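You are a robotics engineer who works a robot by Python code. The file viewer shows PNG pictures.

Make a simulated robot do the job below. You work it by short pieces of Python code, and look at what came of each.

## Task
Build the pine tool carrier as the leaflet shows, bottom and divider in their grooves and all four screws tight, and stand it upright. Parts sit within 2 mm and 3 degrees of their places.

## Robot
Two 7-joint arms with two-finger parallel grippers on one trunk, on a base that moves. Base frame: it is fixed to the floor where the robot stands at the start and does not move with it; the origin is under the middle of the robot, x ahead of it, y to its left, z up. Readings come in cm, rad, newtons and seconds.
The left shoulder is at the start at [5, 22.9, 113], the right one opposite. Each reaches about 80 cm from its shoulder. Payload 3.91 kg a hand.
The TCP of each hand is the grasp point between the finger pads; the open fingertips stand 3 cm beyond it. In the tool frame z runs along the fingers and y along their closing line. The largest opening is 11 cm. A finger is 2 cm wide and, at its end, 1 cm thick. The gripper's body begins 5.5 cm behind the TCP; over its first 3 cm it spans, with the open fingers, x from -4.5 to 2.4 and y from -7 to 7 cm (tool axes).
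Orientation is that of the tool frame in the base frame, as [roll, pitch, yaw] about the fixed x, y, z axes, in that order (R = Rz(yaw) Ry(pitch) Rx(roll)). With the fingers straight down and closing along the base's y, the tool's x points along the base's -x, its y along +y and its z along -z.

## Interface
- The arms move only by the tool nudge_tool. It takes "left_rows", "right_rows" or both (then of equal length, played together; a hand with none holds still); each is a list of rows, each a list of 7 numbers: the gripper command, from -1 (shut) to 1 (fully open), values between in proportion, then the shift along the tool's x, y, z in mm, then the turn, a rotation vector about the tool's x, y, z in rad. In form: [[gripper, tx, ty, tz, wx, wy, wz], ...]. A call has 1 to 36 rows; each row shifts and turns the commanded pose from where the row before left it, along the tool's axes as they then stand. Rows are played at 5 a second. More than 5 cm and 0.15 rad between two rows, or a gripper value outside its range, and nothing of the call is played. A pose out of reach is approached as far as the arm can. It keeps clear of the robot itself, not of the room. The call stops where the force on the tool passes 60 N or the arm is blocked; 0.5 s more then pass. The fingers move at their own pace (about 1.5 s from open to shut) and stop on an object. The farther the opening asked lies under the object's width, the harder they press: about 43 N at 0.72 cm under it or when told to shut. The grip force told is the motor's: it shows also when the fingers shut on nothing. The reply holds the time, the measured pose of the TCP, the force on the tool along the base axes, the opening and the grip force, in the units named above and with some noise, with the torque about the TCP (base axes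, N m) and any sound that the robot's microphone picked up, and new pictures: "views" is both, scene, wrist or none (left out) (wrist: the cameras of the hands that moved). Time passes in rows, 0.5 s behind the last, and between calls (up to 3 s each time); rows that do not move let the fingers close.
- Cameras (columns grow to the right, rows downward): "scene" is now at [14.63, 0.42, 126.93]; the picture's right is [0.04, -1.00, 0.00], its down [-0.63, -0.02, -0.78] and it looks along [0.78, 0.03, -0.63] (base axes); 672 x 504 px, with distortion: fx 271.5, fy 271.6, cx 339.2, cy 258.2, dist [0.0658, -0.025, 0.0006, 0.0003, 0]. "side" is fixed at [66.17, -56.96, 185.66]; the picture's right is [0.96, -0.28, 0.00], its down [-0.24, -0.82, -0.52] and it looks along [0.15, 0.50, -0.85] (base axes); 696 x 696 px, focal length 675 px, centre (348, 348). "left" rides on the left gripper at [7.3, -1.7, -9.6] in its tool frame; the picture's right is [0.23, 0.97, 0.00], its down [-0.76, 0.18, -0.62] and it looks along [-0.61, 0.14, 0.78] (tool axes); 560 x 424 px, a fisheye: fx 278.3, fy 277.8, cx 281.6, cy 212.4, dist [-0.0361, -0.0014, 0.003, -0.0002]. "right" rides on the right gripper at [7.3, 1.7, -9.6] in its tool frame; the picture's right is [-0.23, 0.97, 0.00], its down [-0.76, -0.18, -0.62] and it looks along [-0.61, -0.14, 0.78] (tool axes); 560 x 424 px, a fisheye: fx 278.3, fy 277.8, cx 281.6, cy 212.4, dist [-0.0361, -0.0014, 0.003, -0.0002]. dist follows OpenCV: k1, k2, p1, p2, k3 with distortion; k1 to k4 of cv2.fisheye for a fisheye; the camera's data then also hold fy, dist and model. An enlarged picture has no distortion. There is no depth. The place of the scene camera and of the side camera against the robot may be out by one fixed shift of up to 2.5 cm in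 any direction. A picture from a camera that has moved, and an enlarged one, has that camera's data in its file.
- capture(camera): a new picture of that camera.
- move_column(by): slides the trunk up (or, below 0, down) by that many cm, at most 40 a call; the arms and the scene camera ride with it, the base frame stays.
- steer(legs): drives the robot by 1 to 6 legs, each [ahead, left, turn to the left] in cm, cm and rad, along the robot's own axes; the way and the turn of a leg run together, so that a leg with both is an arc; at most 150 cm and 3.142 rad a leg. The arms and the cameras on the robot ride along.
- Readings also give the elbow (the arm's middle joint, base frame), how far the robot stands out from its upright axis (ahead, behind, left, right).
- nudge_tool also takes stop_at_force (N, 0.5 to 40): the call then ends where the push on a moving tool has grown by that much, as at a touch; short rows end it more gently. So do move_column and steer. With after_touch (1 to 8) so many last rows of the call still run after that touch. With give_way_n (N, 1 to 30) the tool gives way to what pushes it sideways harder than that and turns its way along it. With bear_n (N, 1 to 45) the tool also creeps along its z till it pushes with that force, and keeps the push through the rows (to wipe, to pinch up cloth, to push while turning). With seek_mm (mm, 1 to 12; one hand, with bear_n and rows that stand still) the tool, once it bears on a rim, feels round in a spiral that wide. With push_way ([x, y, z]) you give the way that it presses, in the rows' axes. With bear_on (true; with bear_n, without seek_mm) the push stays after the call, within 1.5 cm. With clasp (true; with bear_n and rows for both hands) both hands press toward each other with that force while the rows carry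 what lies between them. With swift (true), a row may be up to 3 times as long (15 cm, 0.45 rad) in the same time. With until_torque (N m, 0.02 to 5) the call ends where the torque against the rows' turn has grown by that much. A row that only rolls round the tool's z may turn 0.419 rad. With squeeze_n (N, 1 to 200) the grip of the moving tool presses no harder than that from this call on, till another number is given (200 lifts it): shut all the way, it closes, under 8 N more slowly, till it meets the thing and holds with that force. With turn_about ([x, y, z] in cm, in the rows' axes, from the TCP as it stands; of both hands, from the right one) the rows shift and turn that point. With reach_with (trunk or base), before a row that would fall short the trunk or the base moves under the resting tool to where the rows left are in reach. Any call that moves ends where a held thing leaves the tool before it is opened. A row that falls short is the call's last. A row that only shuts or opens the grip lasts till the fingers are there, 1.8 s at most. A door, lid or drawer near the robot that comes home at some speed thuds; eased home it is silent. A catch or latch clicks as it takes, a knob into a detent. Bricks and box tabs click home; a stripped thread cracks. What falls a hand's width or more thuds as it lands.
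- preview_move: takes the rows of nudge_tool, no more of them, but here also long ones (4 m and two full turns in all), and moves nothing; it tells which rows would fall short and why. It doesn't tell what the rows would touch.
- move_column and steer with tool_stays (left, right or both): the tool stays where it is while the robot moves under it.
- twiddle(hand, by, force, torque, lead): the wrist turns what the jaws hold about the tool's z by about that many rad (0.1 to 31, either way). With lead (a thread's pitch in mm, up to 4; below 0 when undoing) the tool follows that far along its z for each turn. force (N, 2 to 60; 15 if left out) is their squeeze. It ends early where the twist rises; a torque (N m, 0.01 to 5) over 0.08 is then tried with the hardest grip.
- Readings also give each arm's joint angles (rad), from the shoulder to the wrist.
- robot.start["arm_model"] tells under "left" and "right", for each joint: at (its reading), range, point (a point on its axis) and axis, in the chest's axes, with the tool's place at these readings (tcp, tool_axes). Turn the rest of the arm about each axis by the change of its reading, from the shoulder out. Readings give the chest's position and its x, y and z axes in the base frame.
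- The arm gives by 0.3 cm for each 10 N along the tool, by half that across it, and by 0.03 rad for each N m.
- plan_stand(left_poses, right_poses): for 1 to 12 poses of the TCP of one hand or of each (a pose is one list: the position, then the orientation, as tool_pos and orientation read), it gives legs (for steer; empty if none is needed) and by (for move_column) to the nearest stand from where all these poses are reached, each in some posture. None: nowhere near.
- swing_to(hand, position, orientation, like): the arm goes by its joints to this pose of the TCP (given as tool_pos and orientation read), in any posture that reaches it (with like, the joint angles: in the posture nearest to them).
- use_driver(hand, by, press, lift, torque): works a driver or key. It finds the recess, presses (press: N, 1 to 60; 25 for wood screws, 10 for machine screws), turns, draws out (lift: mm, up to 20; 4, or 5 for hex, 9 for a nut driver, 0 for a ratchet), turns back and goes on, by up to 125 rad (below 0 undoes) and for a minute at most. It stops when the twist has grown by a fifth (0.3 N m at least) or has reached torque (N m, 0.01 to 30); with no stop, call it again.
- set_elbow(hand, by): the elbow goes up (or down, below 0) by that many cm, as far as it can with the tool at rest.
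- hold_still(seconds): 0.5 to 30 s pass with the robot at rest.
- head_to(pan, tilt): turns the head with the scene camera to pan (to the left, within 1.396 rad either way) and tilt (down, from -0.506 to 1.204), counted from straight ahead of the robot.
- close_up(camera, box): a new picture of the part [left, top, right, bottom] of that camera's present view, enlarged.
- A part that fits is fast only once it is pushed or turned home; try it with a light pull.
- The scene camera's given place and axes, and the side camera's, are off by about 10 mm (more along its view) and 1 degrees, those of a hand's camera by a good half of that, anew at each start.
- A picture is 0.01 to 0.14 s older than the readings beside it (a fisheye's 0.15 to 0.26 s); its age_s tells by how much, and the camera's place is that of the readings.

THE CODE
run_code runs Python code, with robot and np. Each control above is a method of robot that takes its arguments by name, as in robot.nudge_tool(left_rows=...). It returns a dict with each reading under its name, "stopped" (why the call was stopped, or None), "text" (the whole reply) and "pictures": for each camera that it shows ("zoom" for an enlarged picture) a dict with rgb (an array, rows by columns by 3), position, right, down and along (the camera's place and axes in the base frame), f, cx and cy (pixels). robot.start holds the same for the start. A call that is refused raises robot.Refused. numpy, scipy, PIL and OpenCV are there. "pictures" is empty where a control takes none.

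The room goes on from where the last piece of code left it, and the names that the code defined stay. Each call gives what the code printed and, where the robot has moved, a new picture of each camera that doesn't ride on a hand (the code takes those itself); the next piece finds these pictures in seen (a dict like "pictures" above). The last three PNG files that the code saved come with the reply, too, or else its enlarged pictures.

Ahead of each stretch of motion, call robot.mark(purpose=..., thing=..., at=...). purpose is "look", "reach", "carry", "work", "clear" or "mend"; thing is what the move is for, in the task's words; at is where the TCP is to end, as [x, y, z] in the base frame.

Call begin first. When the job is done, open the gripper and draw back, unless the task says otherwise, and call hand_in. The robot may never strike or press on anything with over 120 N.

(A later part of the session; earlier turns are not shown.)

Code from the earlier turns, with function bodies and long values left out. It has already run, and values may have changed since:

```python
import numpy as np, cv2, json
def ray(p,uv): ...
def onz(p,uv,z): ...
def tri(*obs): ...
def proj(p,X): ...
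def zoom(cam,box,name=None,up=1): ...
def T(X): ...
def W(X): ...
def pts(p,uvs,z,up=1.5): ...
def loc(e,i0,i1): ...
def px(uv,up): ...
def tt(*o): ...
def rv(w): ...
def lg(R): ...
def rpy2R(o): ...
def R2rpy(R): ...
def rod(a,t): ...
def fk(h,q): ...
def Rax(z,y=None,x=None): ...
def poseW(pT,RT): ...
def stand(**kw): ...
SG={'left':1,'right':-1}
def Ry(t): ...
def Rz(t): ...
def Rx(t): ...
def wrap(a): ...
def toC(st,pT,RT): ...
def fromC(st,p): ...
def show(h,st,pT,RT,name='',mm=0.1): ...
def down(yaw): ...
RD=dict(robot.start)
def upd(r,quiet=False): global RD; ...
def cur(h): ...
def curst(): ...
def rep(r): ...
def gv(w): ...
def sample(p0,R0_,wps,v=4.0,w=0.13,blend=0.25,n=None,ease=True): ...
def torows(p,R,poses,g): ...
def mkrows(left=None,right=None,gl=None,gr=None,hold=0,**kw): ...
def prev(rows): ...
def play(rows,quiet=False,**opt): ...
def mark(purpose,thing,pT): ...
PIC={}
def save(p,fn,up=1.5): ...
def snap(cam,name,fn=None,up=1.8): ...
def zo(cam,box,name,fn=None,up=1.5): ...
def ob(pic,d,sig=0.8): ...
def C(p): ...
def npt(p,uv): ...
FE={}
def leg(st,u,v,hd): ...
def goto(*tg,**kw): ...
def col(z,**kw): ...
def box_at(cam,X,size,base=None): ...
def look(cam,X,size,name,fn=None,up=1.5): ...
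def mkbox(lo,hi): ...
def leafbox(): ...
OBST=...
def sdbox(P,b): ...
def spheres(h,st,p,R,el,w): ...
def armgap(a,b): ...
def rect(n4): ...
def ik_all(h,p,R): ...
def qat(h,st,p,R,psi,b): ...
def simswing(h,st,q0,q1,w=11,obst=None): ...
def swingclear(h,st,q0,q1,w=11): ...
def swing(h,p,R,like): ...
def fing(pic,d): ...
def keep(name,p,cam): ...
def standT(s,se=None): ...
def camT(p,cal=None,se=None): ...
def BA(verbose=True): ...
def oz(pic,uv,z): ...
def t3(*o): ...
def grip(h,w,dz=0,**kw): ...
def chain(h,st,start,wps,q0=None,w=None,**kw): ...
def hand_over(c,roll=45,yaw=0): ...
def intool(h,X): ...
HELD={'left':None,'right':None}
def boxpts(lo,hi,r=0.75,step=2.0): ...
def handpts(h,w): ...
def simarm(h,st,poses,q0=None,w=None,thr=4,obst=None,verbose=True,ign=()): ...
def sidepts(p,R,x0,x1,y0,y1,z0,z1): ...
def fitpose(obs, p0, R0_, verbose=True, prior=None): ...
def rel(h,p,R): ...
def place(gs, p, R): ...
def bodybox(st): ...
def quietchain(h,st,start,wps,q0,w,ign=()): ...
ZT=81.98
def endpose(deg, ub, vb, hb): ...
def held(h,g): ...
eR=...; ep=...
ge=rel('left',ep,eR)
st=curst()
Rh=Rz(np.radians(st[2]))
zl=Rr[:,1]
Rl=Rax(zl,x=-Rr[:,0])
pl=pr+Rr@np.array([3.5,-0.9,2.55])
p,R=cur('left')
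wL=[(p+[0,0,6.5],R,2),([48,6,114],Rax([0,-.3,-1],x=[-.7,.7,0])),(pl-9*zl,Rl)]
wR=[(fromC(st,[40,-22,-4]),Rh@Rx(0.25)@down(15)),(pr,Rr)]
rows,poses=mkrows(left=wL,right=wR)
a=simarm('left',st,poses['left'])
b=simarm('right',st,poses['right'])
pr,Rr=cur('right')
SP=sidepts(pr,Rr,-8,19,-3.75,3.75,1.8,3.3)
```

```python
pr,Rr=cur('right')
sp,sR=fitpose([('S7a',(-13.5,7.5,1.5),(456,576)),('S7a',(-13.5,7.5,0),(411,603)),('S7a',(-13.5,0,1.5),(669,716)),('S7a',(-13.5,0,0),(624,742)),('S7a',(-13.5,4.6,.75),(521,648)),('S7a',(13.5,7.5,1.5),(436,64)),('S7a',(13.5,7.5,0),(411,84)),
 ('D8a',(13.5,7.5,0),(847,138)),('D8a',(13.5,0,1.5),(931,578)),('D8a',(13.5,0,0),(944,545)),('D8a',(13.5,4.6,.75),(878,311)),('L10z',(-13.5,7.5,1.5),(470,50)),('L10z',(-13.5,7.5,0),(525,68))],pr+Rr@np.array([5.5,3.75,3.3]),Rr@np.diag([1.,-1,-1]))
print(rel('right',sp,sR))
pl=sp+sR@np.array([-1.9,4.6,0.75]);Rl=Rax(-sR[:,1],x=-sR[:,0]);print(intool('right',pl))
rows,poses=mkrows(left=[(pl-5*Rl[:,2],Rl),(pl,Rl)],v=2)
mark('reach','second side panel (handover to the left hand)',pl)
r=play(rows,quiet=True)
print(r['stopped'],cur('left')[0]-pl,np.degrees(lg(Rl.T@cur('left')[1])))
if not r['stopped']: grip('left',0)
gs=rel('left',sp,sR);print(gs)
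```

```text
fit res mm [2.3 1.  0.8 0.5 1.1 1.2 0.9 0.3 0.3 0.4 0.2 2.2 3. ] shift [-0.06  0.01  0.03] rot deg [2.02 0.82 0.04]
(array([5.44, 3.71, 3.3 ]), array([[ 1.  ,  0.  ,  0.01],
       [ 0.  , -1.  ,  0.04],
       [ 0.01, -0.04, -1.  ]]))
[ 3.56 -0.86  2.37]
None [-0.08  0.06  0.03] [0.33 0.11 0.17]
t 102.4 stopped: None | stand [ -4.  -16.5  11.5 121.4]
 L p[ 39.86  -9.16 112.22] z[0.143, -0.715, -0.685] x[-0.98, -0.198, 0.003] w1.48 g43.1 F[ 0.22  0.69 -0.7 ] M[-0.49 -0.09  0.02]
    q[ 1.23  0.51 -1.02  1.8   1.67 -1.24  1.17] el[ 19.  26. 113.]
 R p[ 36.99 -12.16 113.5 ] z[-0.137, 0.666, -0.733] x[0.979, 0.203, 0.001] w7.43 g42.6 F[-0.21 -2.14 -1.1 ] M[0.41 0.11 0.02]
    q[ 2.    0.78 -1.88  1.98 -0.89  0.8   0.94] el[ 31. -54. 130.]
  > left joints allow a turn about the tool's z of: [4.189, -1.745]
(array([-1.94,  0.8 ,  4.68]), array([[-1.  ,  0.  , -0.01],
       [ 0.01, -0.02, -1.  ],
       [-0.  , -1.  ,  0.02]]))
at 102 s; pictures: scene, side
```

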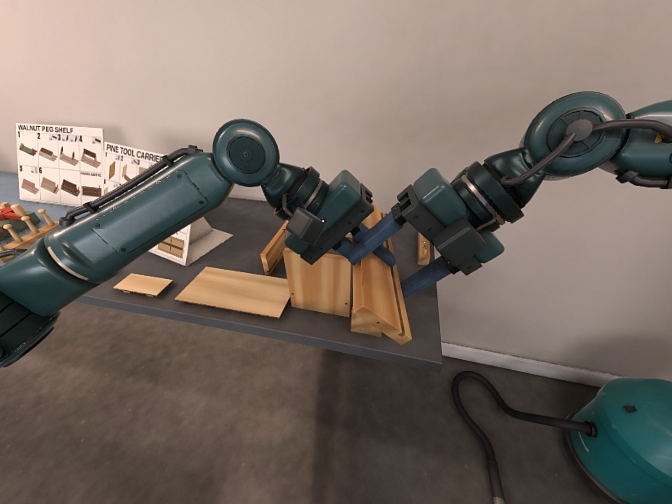

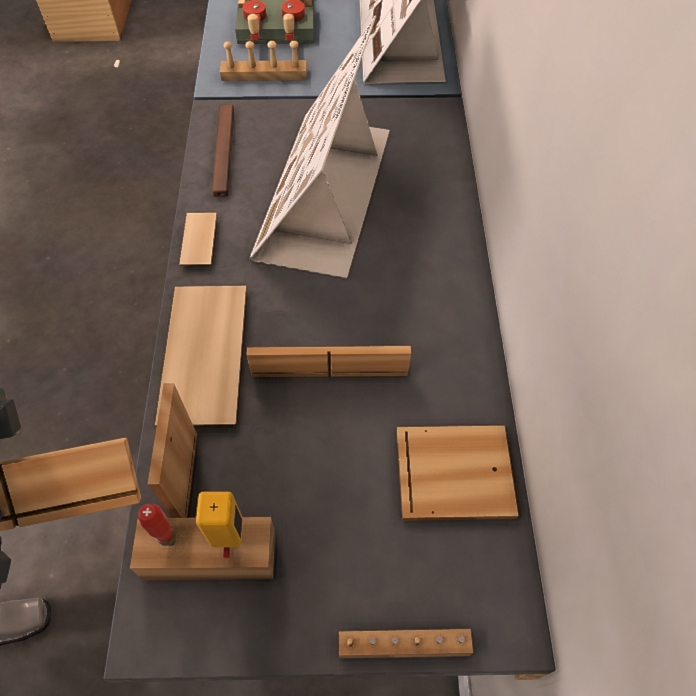

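```python
def bodybox(st): return (fromC(st,[0,0,-20]),Rz(np.radians(st[2])),np.array([13,20,35.]))
def bestpost(h,st,p,R,branches=(0,1),w=4,psr=(-40,160)):
    r=ik_all(h,*toC(st,p,R))
    if r is None: return None
    q,m,el=r;best=None
    for i in range(psr[0]+180,psr[1]+180,10):
        P,rad,kind=spheres(h,st,p,R,fromC(st,el[i]),w);k=(kind!=5)&(kind!=6)
        sc=(sdbox(P[k],bodybox(st))-rad[k]).min()
        for b in branches:
            s=min(m[i,b],sc/15)
            if best is None or s>best[0]: best=(round(float(s),2),i-180,b,q[i,b],round(float(sc),1))
    return best
HL,HR=HELD['left'],HELD['right'];HELD['left']=HELD['right']=None
out=[]
for u in (4,8,12,16,20):
  for v in (15,22,29,36):
    for hd in (-30,-45,-60,-75):
      for z in (113,121):
        S=(u,v,hd,z)
        l=[bestpost('left',S,np.array([70.5,vv,86.6]),down(0),(0,)) for vv in(-3.2,10.2)]
        if None in l or min(x[3][3] for x in l)<0.75: continue
        rr=[bestpost('right',S,np.array([uu,vv,86.6]),Rax([1,0,0],x=[0,0,1])) for uu,vv in((31,-3.2),(31,10.2))]
        if None in rr: continue
        out.append((min(x[0] for x in l+rr),S,[round(float(x[3][3]),2) for x in l],[(x[0],x[1],x[2],x[4]) for x in rr],rr[0][3]))
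out.sort(key=lambda x:-x[0])
for o in out[:14]: print(o)
HELD['left'],HELD['right']=HL,HR
```

```text
(0.44, (8, 36, -75, 113), [0.9, 1.47], [(0.75, 100, 0, 15.3), (0.44, 110, 1, 6.7)], array([ 1.09,  0.38, -1.82,  1.57, -1.96, -0.4 , -0.08]))
(0.44, (8, 36, -75, 121), [0.75, 1.36], [(0.65, 100, 0, 13.3), (0.44, 100, 1, 6.7)], array([ 0.95,  0.28, -1.85,  1.29, -2.21, -0.55,  0.09]))
(0.37, (12, 36, -75, 113), [1.11, 1.63], [(0.74, 100, 0, 15.3), (0.37, 110, 1, 5.6)], array([ 1.09,  0.5 , -1.83,  1.66, -2.03, -0.41, -0.05]))
(0.37, (12, 36, -75, 121), [0.99, 1.53], [(0.62, 70, 1, 9.3), (0.37, 110, 1, 5.6)], array([ 0.59,  0.4 , -1.3 ,  1.4 , -0.11,  0.42, -2.37]))
(0.31, (16, 36, -75, 113), [1.27, 1.77], [(0.75, 70, 1, 11.3), (0.31, 90, 0, 4.6)], array([ 0.6 ,  0.6 , -1.21,  1.74, -0.39,  0.29, -1.99]))
(0.31, (16, 36, -75, 121), [1.16, 1.67], [(0.66, 70, 1, 9.9), (0.31, 90, 0, 4.6)], array([ 0.54,  0.51, -1.26,  1.48, -0.16,  0.46, -2.34]))
(0.24, (20, 36, -75, 113), [1.41, 1.89], [(0.71, 70, 1, 11.6), (0.24, 90, 0, 3.6)], array([ 0.54,  0.71, -1.15,  1.81, -0.4 ,  0.35, -1.99]))
(0.24, (20, 36, -75, 121), [1.3, 1.8], [(0.7, 70, 1, 10.5), (0.24, 90, 0, 3.6)], array([ 0.47,  0.61, -1.2 ,  1.55, -0.21,  0.51, -2.3 ]))
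(0.07, (16, 36, -60, 113), [0.88, 1.54], [(0.57, 100, 0, 12.9), (0.07, 80, 0, 1.0)], array([ 1.03,  0.93, -1.86,  1.94, -1.84, -0.54, -0.32]))
(0.06, (4, 29, -75, 113), [1.04, 1.47], [(0.67, 90, 0, 11.8), (0.06, 150, 1, 0.9)], array([ 0.93,  0.27, -1.7 ,  1.64, -1.55, -0.29, -0.65]))
(0.06, (4, 29, -75, 121), [0.91, 1.36], [(0.6, 90, 0, 9.8), (0.06, 130, 1, 0.9)], array([ 0.81,  0.2 , -1.75,  1.37, -2.07, -0.41, -0.21]))
(-0.01, (8, 29, -75, 113), [1.25, 1.64], [(0.75, 90, 0, 11.2), (-0.01, 150, 1, -0.1)], array([ 0.91,  0.4 , -1.71,  1.75, -1.61, -0.29, -0.62]))
(-0.01, (8, 29, -75, 121), [1.13, 1.54], [(0.65, 100, 0, 11.3), (-0.01, 140, 1, -0.1)], array([ 0.91,  0.29, -1.91,  1.49, -1.88, -0.53, -0.32]))
(-0.06, (20, 36, -60, 113), [1.06, 1.67], [(0.52, 100, 0, 11.9), (-0.06, 60, 0, -1.0)], array([ 0.99,  1.06, -1.85,  1.99, -2.  , -0.56, -0.2 ]))
at 102 s; pictures: none, as the robot has not moved
```

```python
pr,Rr=cur('right');st=curst();Rh=Rz(np.radians(st[2]))
mark('clear','second side panel',pr-7*Rr[:,2])
play({'right_rows':[[gv(9.8),0,0,0,0,0,0]]},quiet=True)
HELD['right']=None;HELD['left']=boxpts([-15.4,-.75,-2.9],[11.6,.75,4.6])
p,R=cur('left')
wL=[(p+2.5*Rr[:,2],R,1.2),(fromC(st,[42,14,-9]),Rh@down(160)),(fromC(st,[38,26,-8]),Rh@down(100))]
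wR=[(pr-7*Rr[:,2],Rr),(fromC(st,[38,-20,-4]),Rh@down(82))]
rows,poses=mkrows(left=wL,right=wR,gr=lambda i,n:9.8 if i<7 else 6.5)
a=simarm('left',st,poses['left']);b=simarm('right',st,poses['right'],w=9.8);print([armgap([x],[y]) for x,y in zip(a,b)][:8])
pv=prev(rows)
```

```text
left n 20 end q [ 1.5   1.05 -1.11  2.06  1.74 -1.94 -0.36] el [  8.  36. 121.] psi 72 min margin 0.06 maxstep 0.16 {}
right n 20 end q [ 2.1   0.89 -1.69  2.   -1.15  1.7  -0.32] el [ 28. -57. 132.] psi 100 min margin 0.31 maxstep 0.09 {}
[(0.4, 'body', 'finger'), (0.4, 'body', 'finger'), (1.0, 'body', 'finger'), (2.9, 'body', 'finger'), (4.9, 'body', 'finger'), (6.8, 'body', 'finger'), (8.7, 'body', 'finger'), (10.8, 'body', 'finger')]
preview: every row is in reach
at 103 s; pictures: scene, side
```

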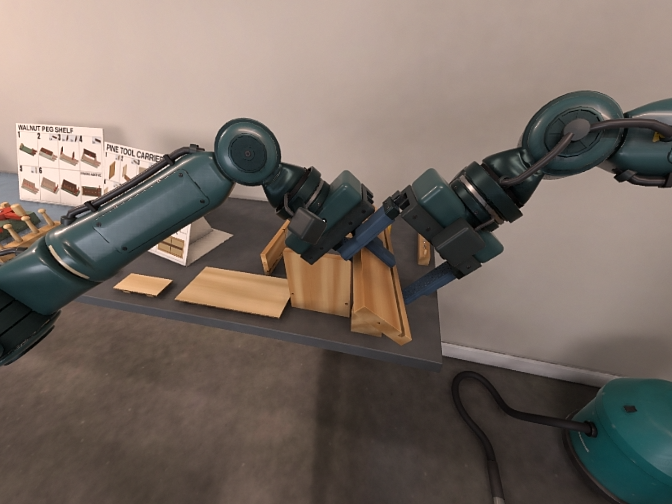

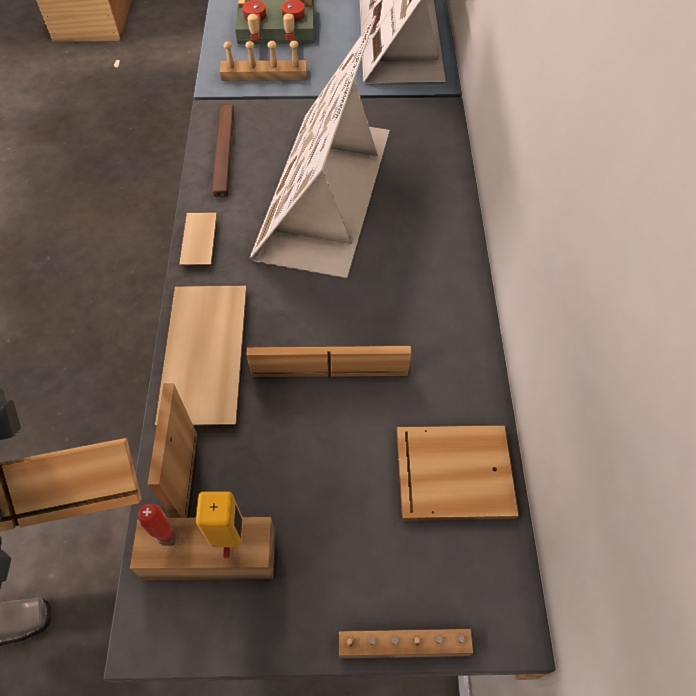

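```python
r=play(rows,quiet=True);print(r['stopped'])
mark('reach','electric driver',[63.3,-8.7,101])
r=goto((22,2,8))
look('scene',[63.3,-8.7,97],22,'S8a','z1.png',1.6)
zo('right',[110,20,450,290],'R8z','z3.png',1.5)
```

```text
None
t 109.9 stopped: None | stand [ 21.6   1.8   8.7 121.4]
 L p[ 55.45  32.99 113.53] z[0.001, 0.0, -1.0] x[-0.314, 0.949, 0.0] w1.48 g42.6 F[-0.44 -0.65 -1.8 ] M[0.06 0.01 0.02]
    q[ 1.66  1.07 -1.29  2.06  1.78 -1.86 -0.38] el[ 36.  54. 123.]
 R p[ 61.94 -12.46 117.53] z[0.002, -0.003, -1.0] x[0.002, 1.0, -0.003] w6.45 g0.1 F[ 0.44  0.65 -0.2 ] M[ 0.01 -0.02  0.  ]
    q[ 2.16  0.89 -1.76  2.01 -1.13  1.67 -0.32] el[ 51. -40. 133.]
at 110 s; pictures: scene, side, z1.png, z3.png
```

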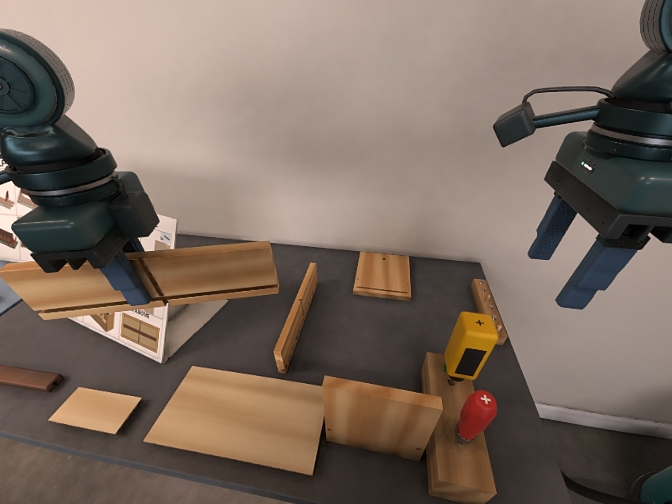

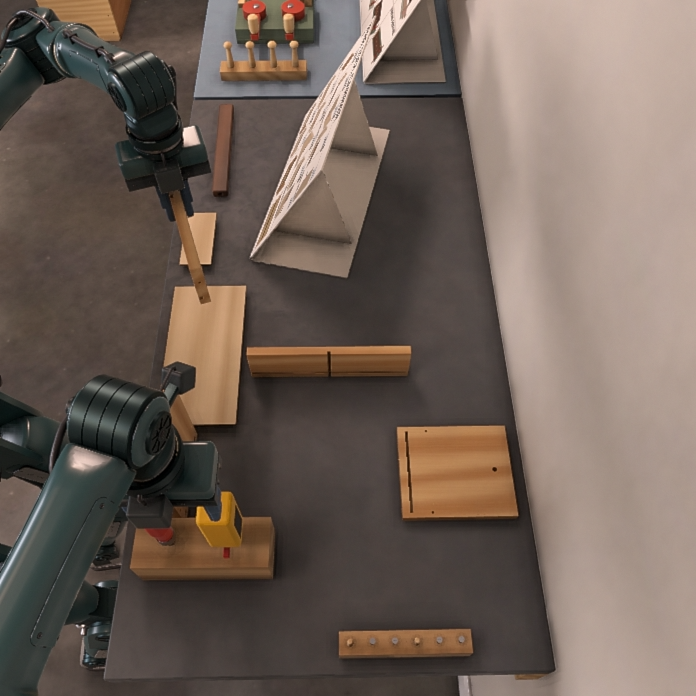

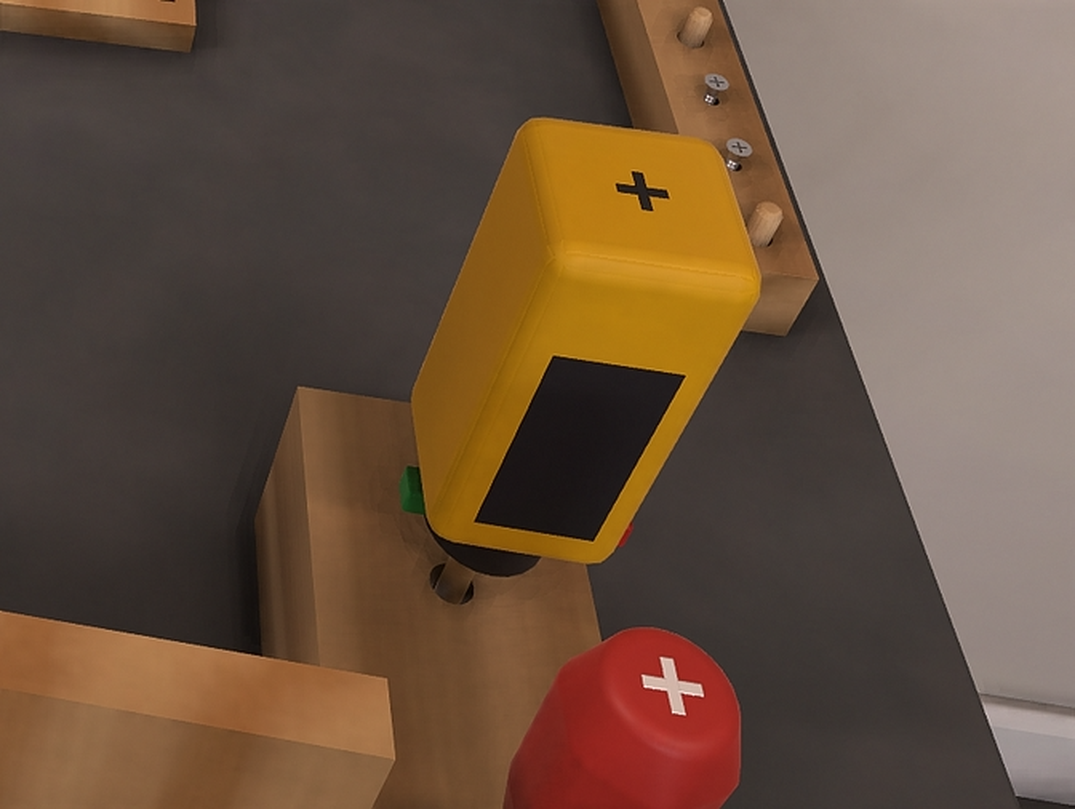

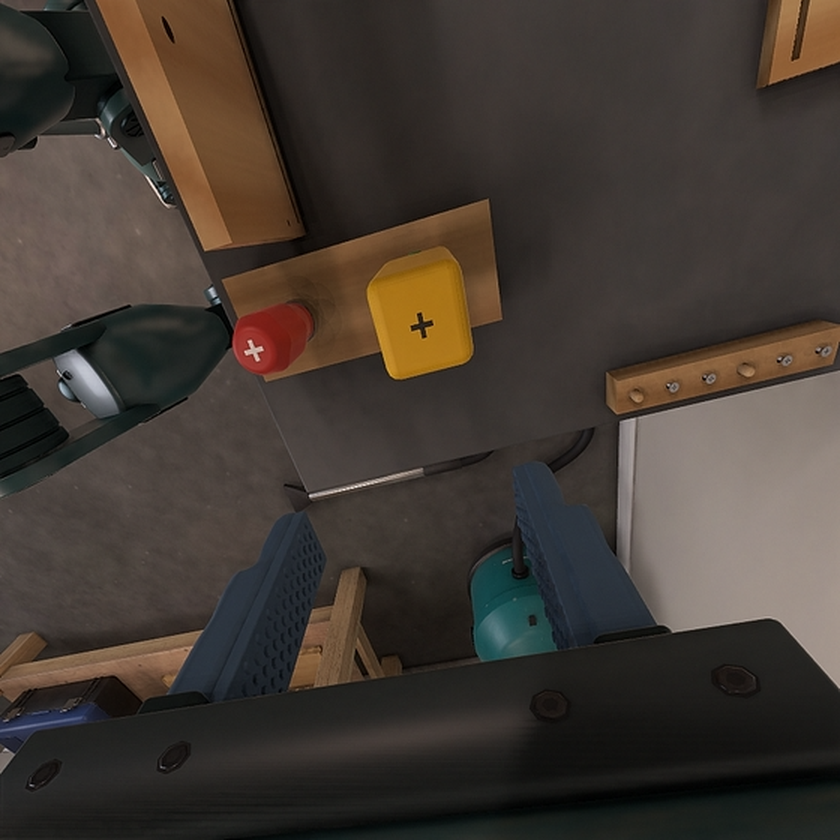

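```python
ob('S8a',dict(y_top=(642,191),yp_tl=(553,356),yp_tr=(686,376),yp_br=(593,541),yp_bl=(474,522),r_top=(672,686),k_fl=(299,387),k_yel=(452,584),sc1=(739,147),sc2=(716,82)))
ob('S1c',dict(yp_tl=(686,255),yp_tr=(751,257),yp_br=(705,348),yp_bl=(647,346)))
ob('ZC3',dict(yp_tl=(579,175),yp_tr=(656,185),yp_bl=(526,309)))
ob('R1z',dict(yp_br=(354,229),yp_bl=(424,212),yp_tl=(532,260),yp_tr=(444,280)),1.0)
ob('R8z',dict(y_top=(422,326),r_top=(254,350),k_fl=(489,199),k_fr=(502,319),k_nl=(222,281),sc1=(673,387),sc2=(710,379),sc3=(786,360),sc4=(825,352),e2_br=(770,86)),1.0)
BA(1)
for f in ['y_top','k_yel','yp_tl','yp_tr','yp_bl','yp_br','sc1','sc2','sc3','sc4','e2_d']: print(f,FE[f])
print('green',t3(('S8a',(407,467)),('S1c',(606,324))),'red end',t3(('R1z',(279,264)),('ZD',(421,432))))
zo('right',[395,140,455,205],'R8b','z3.png',1.5)
look('scene',[63.3,-8.7,92],10,'S8b','z1.png',1.6)
```

```text
side [-0.28  0.1   1.37] [0.12 0.44 0.24]
scene [-0.31 -0.01  0.55] [ 0.88 -0.27  0.3 ]
left [ 0.06  0.25 -0.98] [ 0.8  -0.15  0.16]
right [ 0.29  0.22 -0.06] [ 0.17  0.22 -0.17]
shift [-0.24  0.6  -0.55] []
{0: ([0.0, 0.0], -0.0), 1: ([0.0, 0.0], 0.0)}
cost 64.4 rms mm 0.69 worst [('R1z', 's1_tr', 3.4), ('R8z', 'y_top', 2.6), ('R8z', 'k_nl', 2.6), ('R8z', 'k_fr', 2.3), ('R8z', 'r_top', 2.0), ('L1z', 's1_bl', 2.0), ('R1z', 'y_top', 1.9), ('L1z', 'e1_d', 1.8)]
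y_top [ 63.26  -8.65 104.64]
k_yel [63.29 -8.5  88.96]
yp_tl [ 61.3   -7.38 101.51]
yp_tr [ 61.28  -9.99 101.53]
yp_bl [61.26 -7.33 95.12]
yp_br [61.27 -9.92 95.09]
sc1 [ 82.71 -21.04  85.97]
sc2 [ 85.71 -21.    85.95]
sc3 [ 91.73 -20.92  85.82]
sc4 [ 94.73 -20.9   85.86]
e2_d [102.68   4.25  83.5 ]
green (array([63.57, -6.48, 93.36]), [0.01, 0.01]) red end (array([ 62.87, -11.65,  93.05]), [0.24, 0.24])
at 110 s; pictures: z3.png, z1.png
```

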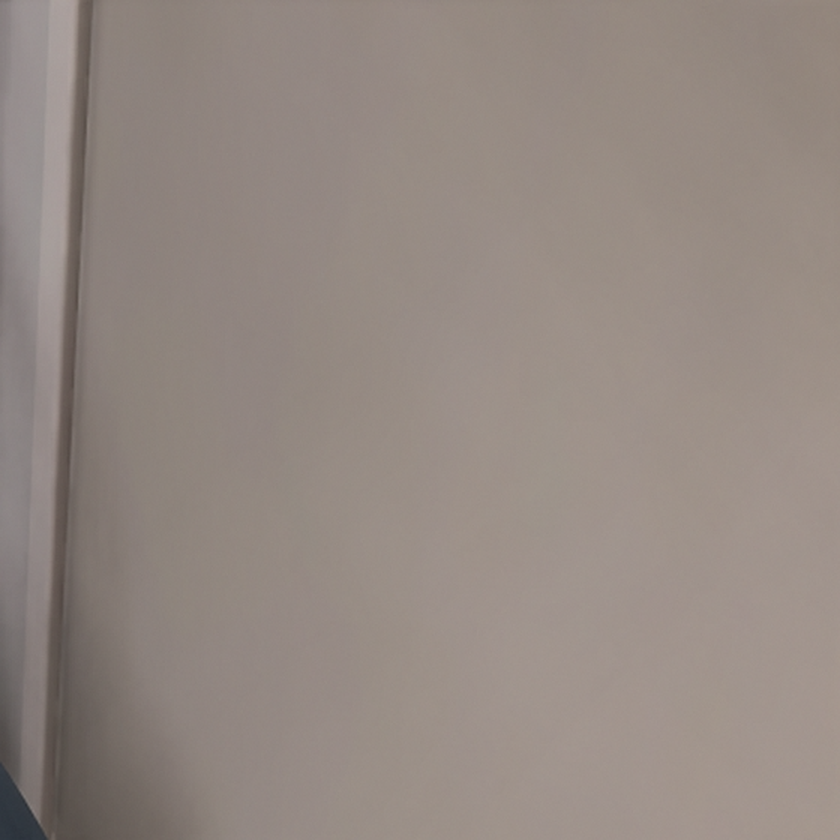

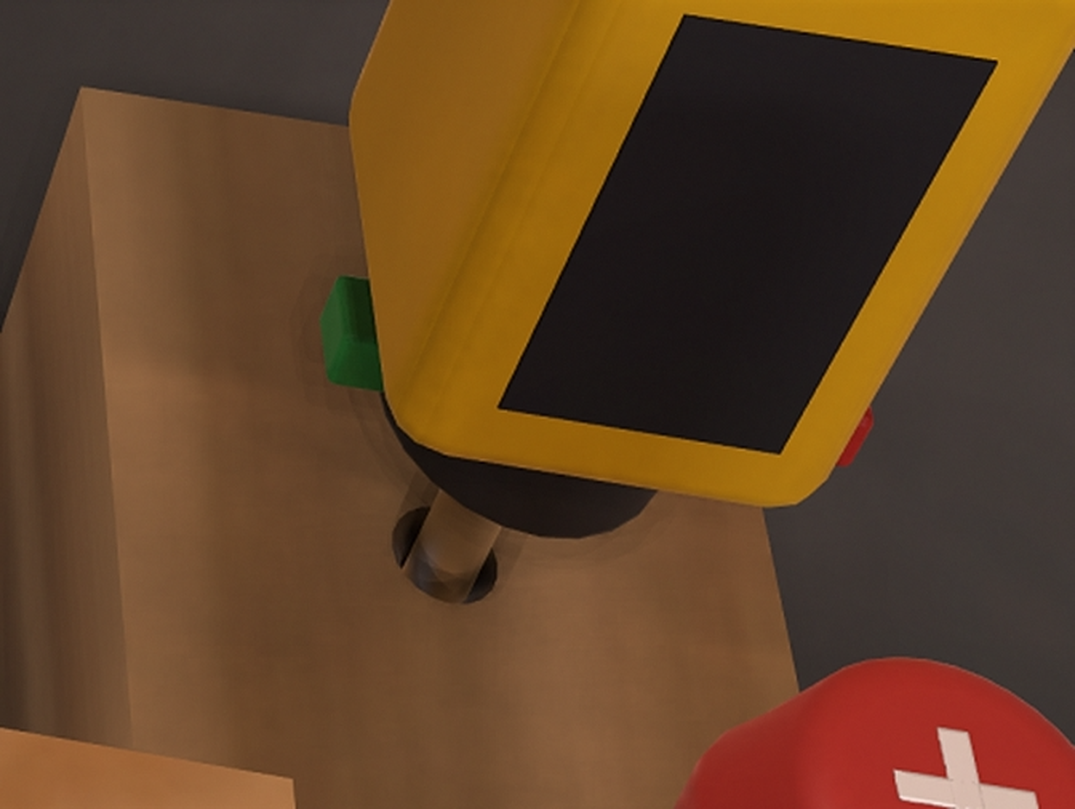

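```python
gD=np.array([63.27,-8.63,99.9]);RD_=down(90.2)
rows,poses=mkrows(right=[(gD+[0,0,9.5],RD_),(gD,RD_,2.2)])
simarm('right',curst(),poses['right'],ign=[('yel','finger'),('yel','body')])
mark('reach','electric driver',gD)
r=play(rows,quiet=True);print(r['stopped'],cur('right')[0]-gD,np.degrees(lg(RD_.T@cur('right')[1])))
look('scene',[63.3,-8.7,100],18,'S9a','z1.png',1.6)
zo('right',[110,20,450,290],'R9z','z3.png',1.5)
```

```text
right n 10 end q [ 1.88  0.76 -2.02  2.04 -1.47  1.26 -0.2 ] el [ 56. -36. 128.] psi 113 min margin 0.35 maxstep 0.08 {('red', 'finger'): (2.0, 7), ('red', 'body'): (3.9, 9), ('yel', 'wrist'): (3.7, 9)}
None [-0.06 -0.2   0.12] [-0.09 -0.17  0.29]
at 113 s; pictures: scene, side, z1.png, z3.png
```

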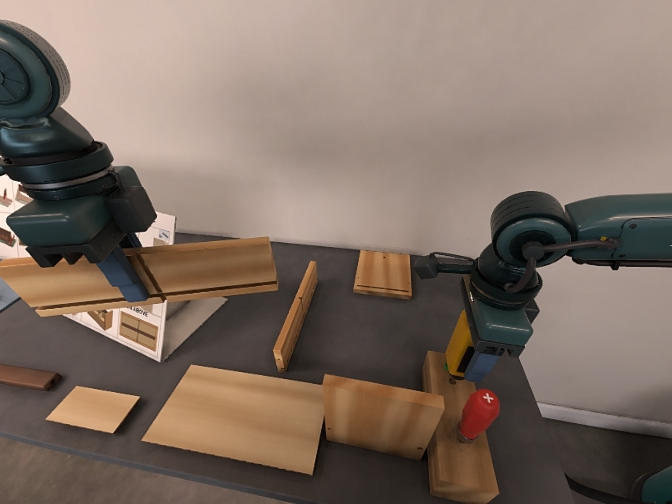

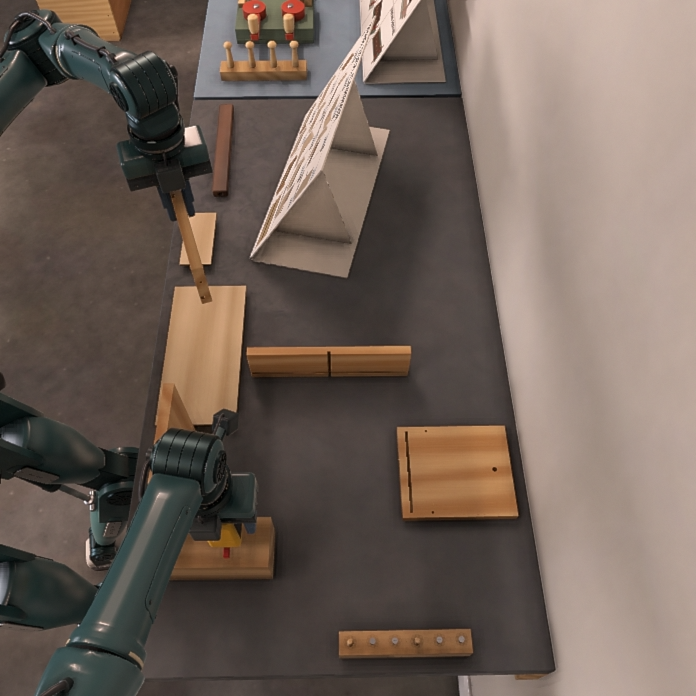

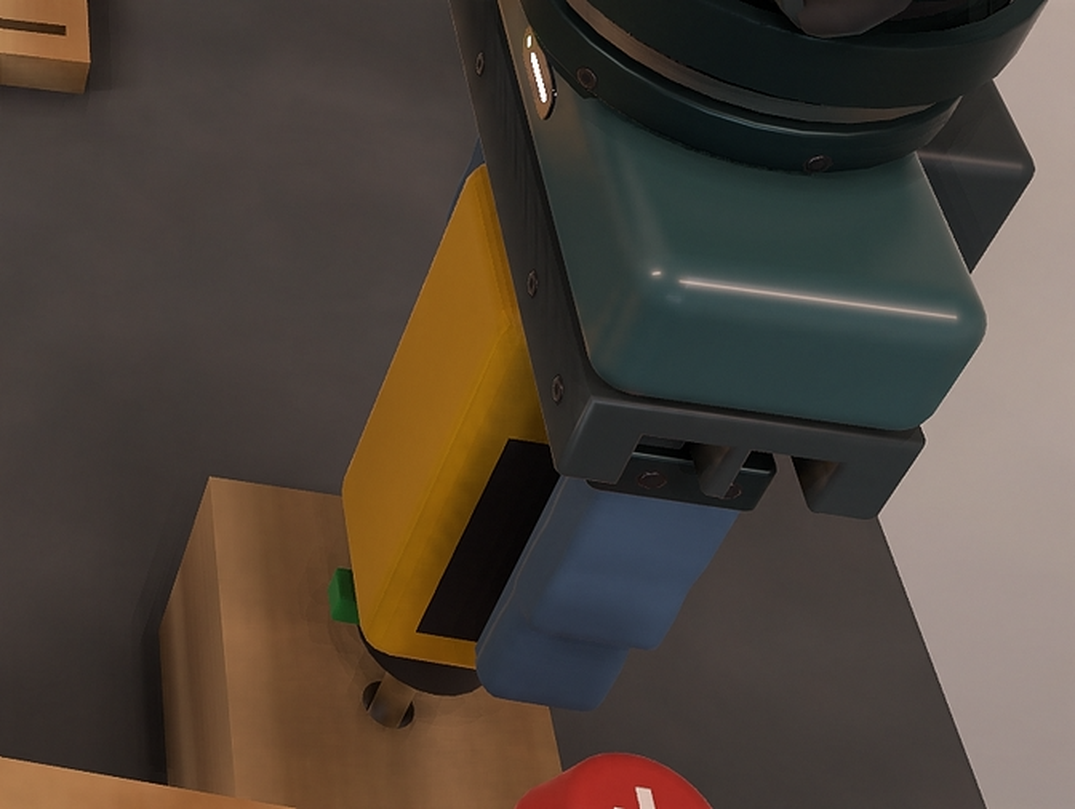

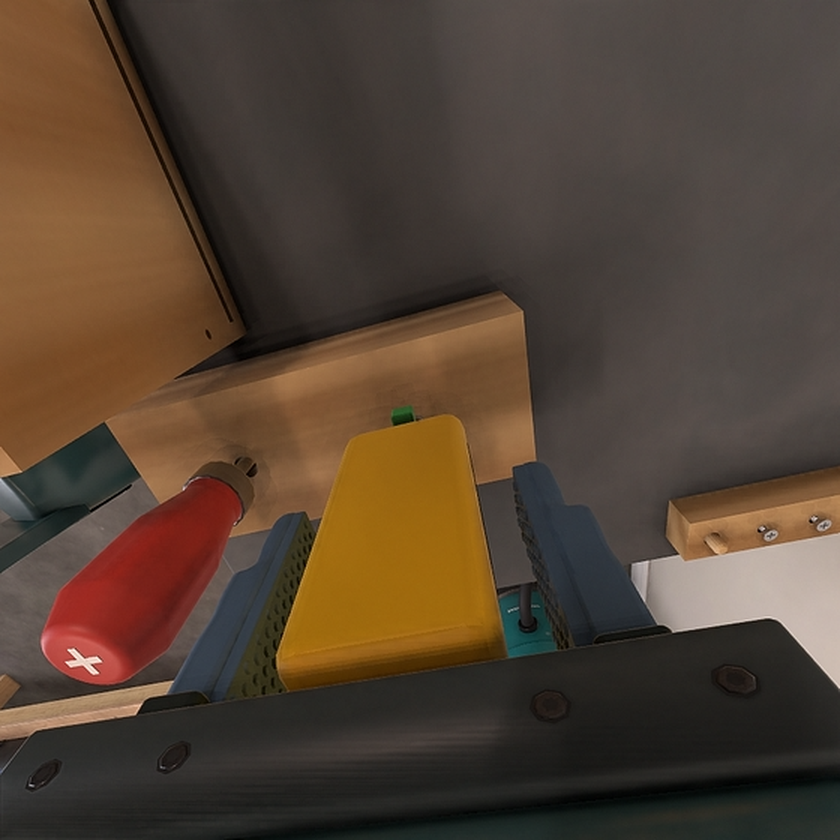

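```python
rows,poses=mkrows(right=[(gD,RD_)],gr=0,hold=6,ease=False)
r=play(rows);print(cur('right')[0]-gD)
pD,RDg=cur('right')
OBST.pop('yel');HELD['right']=np.vstack([boxpts([-2,-2,-4.7],[2,2,7],r=2),[[0,0,z,0.4,6] for z in np.arange(8,16,1.)]])
rows,poses=mkrows(right=[(pD+[0,0,7],RDg,2),(pD+[0,0,9],RDg)])
mark('carry','electric driver',pD+[0,0,9])
r=play(rows)
look('scene',[63.3,-8.7,98],16,'S10a','z1.png',1.6)
zo('right',[200,60,380,220],'R10z','z3.png',1.5)
```

```text
t 114.4 stopped: None | stand [ 21.7   2.    8.1 120.9]
 L p[ 55.7   33.06 113.37] z[-0.001, -0.0, -1.0] x[-0.315, 0.949, 0.0] w1.48 g43.3 F[ 0.72 -0.31 -1.6 ] M[0.01 0.02 0.  ]
    q[ 1.67  1.07 -1.29  2.05  1.79 -1.87 -0.38] el[ 36.  54. 123.]
 R p[63.27 -8.52 99.81] z[0.002, 0.001, -1.0] x[-0.011, 1.0, 0.001] w4.17 g42.5 F[ 0.04  0.95 -0.5 ] M[-0.03 -0.02  0.  ]
    q[ 1.83  0.77 -1.95  2.05 -1.49  1.31 -0.21] el[ 55. -37. 126.]
  > right joints allow a turn about the tool's z of: [3.142, -2.793]
[ 0.    0.11 -0.09]
t 116.3 stopped: None | stand [ 21.7   2.    8.1 120.9]
 L p[ 55.73  33.05 113.36] z[-0.001, -0.0, -1.0] x[-0.315, 0.949, 0.0] w1.48 g43.6 F[ 0.29  0.08 -1.2 ] M[ 0.05 -0.01 -0.01]
    q[ 1.67  1.07 -1.29  2.05  1.79 -1.87 -0.38] el[ 36.  54. 123.]
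 R p[ 63.27  -8.63 108.65] z[0.002, 0.003, -1.0] x[-0.011, 1.0, 0.003] w4.17 g42.8 F[ 0.51  0.04 -3.  ] M[-0.04  0.05  0.02]
    q[ 1.98  0.79 -1.82  2.02 -1.29  1.49 -0.25] el[ 54. -37. 130.]
  > right joints allow a turn about the tool's z of: [3.491, -2.793]
at 116 s; pictures: scene, side, z1.png, z3.png
```

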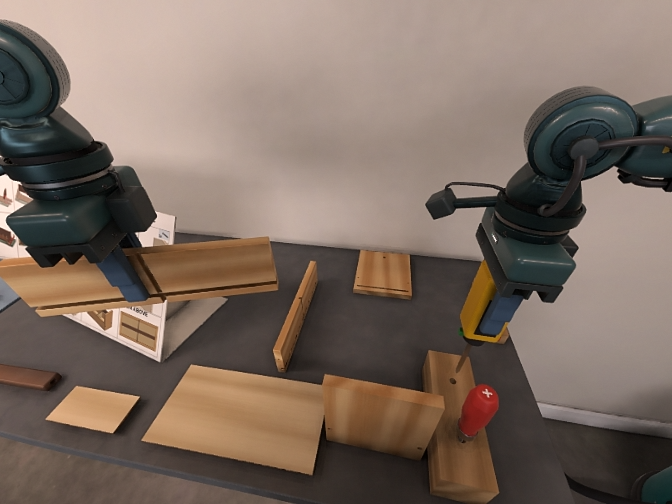

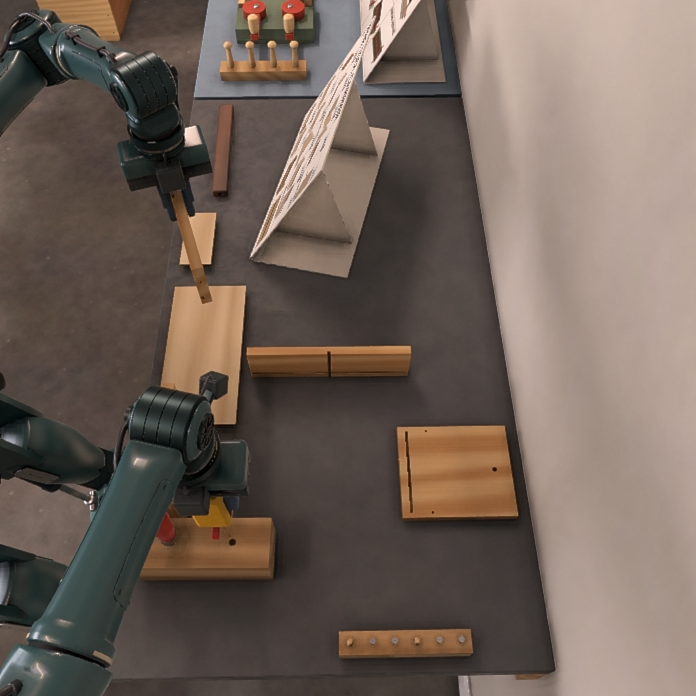

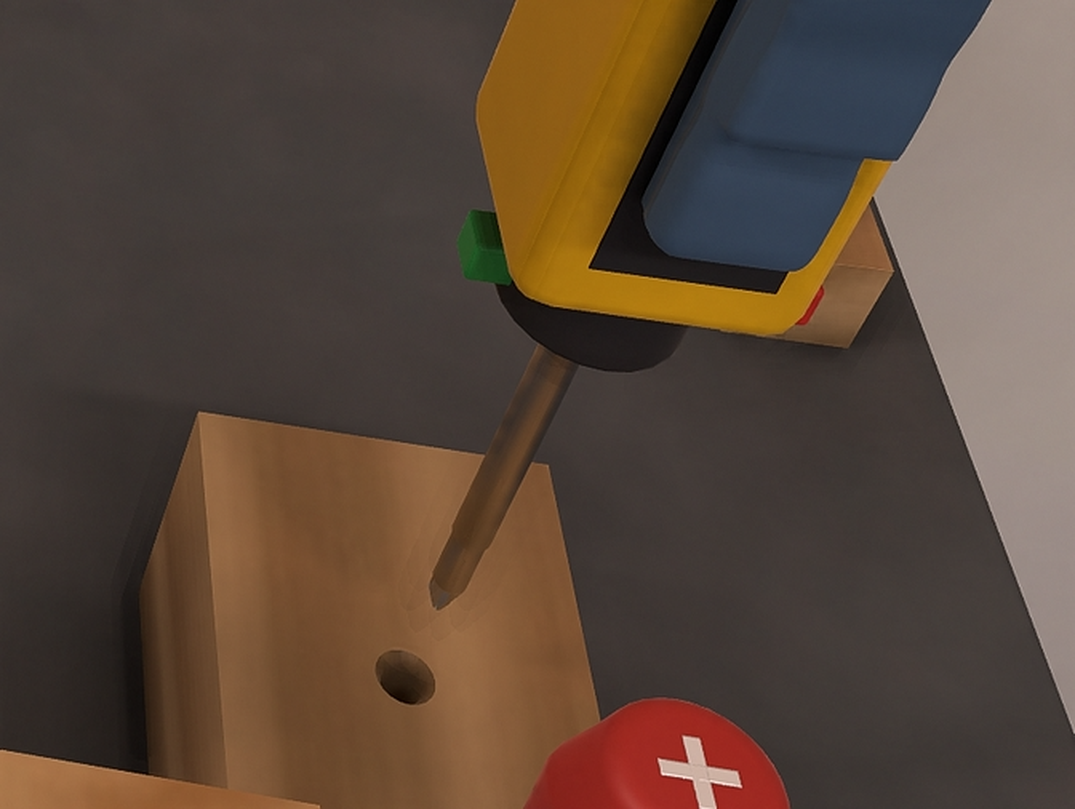

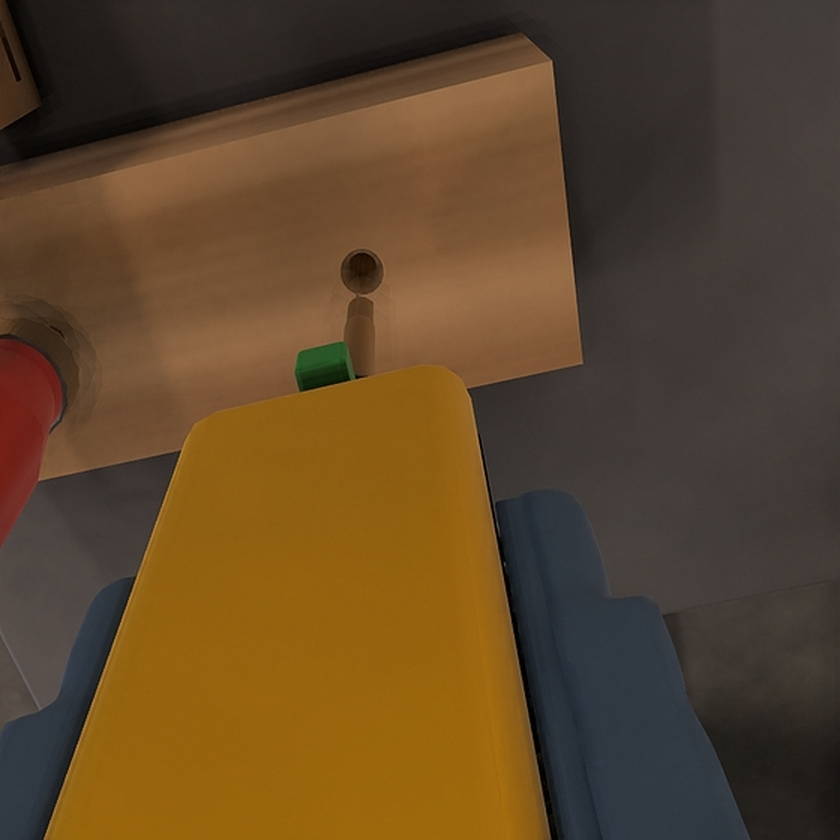

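```python
zo('right',[262,100,298,136],'R10b','z3.png',1.5)
zo('scene',[438,352,480,390],'S10b','z1.png',1.5)
X,r_=t3(('S10a',(437,609)),('R10z',(362,293)));print(X,r_,intool('right',X))
X2,r_=t3(('S10a',(405,677)),('R10z',(362,271)));print(X2,r_,FE['k_yel'])
```

```text
[63.33 -8.43 91.39] [0.14, 0.14] [ 0.15  0.03 17.26]
[63.29 -8.47 89.03] [0.09, 0.09] [63.29 -8.5  88.96]
at 116 s; pictures: z3.png, z1.png
```

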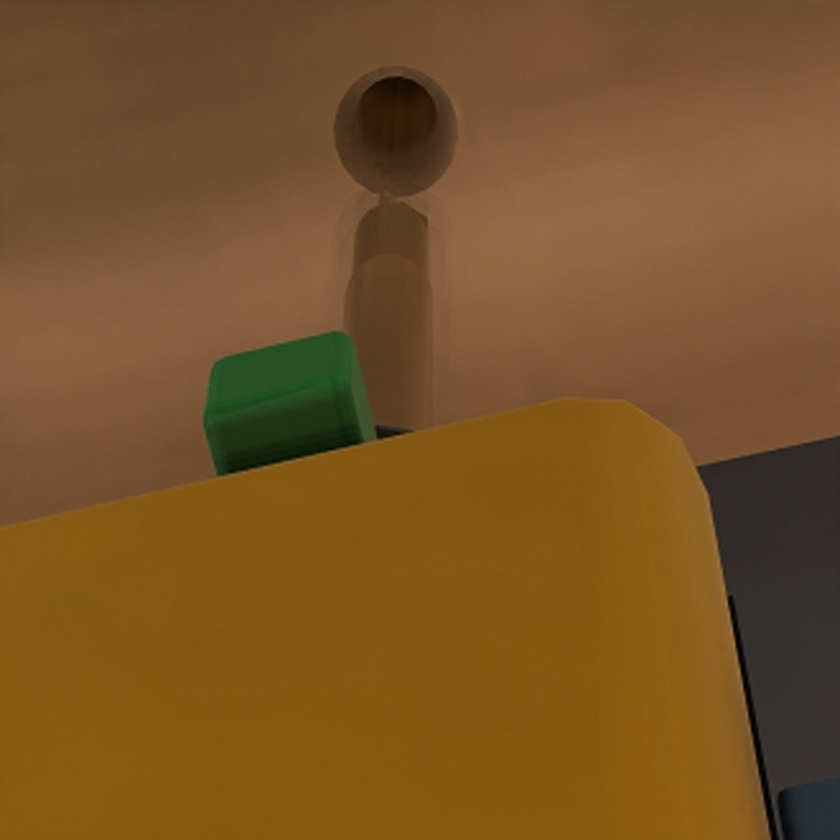

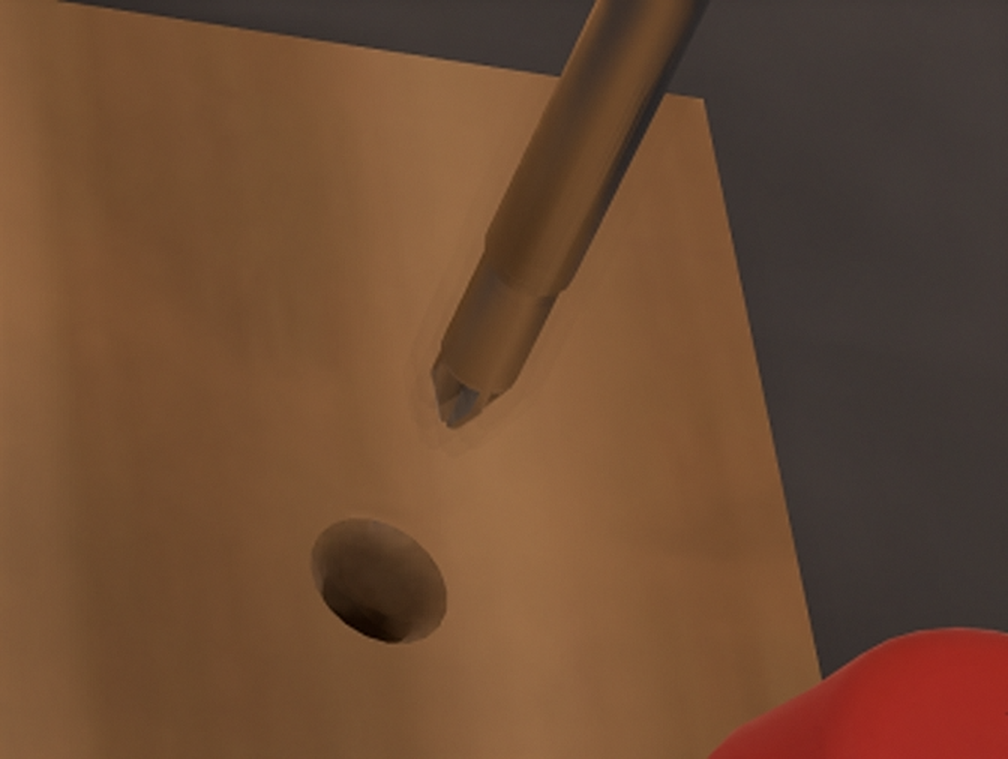

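```python
X,r_=t3(('S10b',(452,427)),('R10b',(388,200)));print(X,r_,intool('right',X))
X2,r_=t3(('S10b',(379,580)),('R10b',(396,131)));print(X2,r_,FE['k_yel'])
for n in ['R10z','R10b','S10a','S10b']: print(n,np.round(PIC[n]['position'],3).tolist(),np.round(PIC[n]['along'],4).tolist(),PIC[n]['f'],PIC[n]['cx'],PIC[n]['cy'])
for i in range(4):
    r=robot.capture(camera='right');p=r['pictures']['right'];print(list(r.keys()),np.round(p['position'],3).tolist(),np.round(p['along'],4).tolist(),np.round(p['right'],4).tolist())
# mount from stored pictures
for h in SG:
    ps=[];
    for n,p in PIC.items():
        if p['cam']==h and n[0] in 'LR':
            hp=p[h[0].upper()];camT(p);ps.append(np.r_[hp[1].T@(T(p['position'])-hp[0]),lg(hp[1].T@p['_R'])])
    ps=np.array(ps);print(h,np.round(np.median(ps,0),4).tolist(),np.round(ps.std(0),4).tolist())
st=curst()
for h in SG:
    p,R,A,P=fk(h,np.array(RD[h+'_joint angles']));print(fromC(st,p)-cur(h)[0])
```

```text
[63.27 -8.43 91.49] [0.12, 0.12] [ 0.15 -0.03 17.16]
[63.29 -8.48 89.05] [0.08, 0.08] [63.29 -8.5  88.96]
R10z [62.1, -19.13, 118.3] [-0.2983, -0.5437, -0.7845] 729.5 251.2 509.0
R10b [62.1, -19.13, 118.3] [-0.2983, -0.5437, -0.7845] 2089.1 292.5 1026.7
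S10a [36.0, -5.71, 134.86] [0.7754, -0.0776, -0.6267] 1519.8 -369.1 -250.2
S10b [36.0, -5.71, 134.86] [0.7754, -0.0776, -0.6267] 3679.4 -1253.9 -1242.7
['stopped', 'text', 'taken', 'pictures'] [62.1, -19.13, 118.3] [-0.2983, -0.5437, -0.7845] [0.8774, -0.4798, -0.0011]
['stopped', 'text', 'taken', 'pictures'] [62.1, -19.13, 118.3] [-0.2983, -0.5437, -0.7845] [0.8774, -0.4798, -0.0011]
['stopped', 'text', 'taken', 'pictures'] [62.1, -19.13, 118.3] [-0.2983, -0.5437, -0.7845] [0.8774, -0.4798, -0.0011]
['stopped', 'text', 'taken', 'pictures'] [62.1, -19.13, 118.3] [-0.2983, -0.5437, -0.7845] [0.8774, -0.4798, -0.0011]
left [7.3737, -1.6831, -9.6189, -0.5684, -0.4494, 1.2879] [0.071, 0.0749, 0.0834, 0.0011, 0.0007, 0.0011]
right [7.3289, 1.7823, -9.5139, -0.4785, -0.603, 1.7236] [0.1118, 0.0632, 0.0825, 0.0013, 0.001, 0.0011]
[ 0.04 -0.16  0.06]
[-0.01 -0.15  0.06]
at 116 s; pictures: none, as the robot has not moved
```

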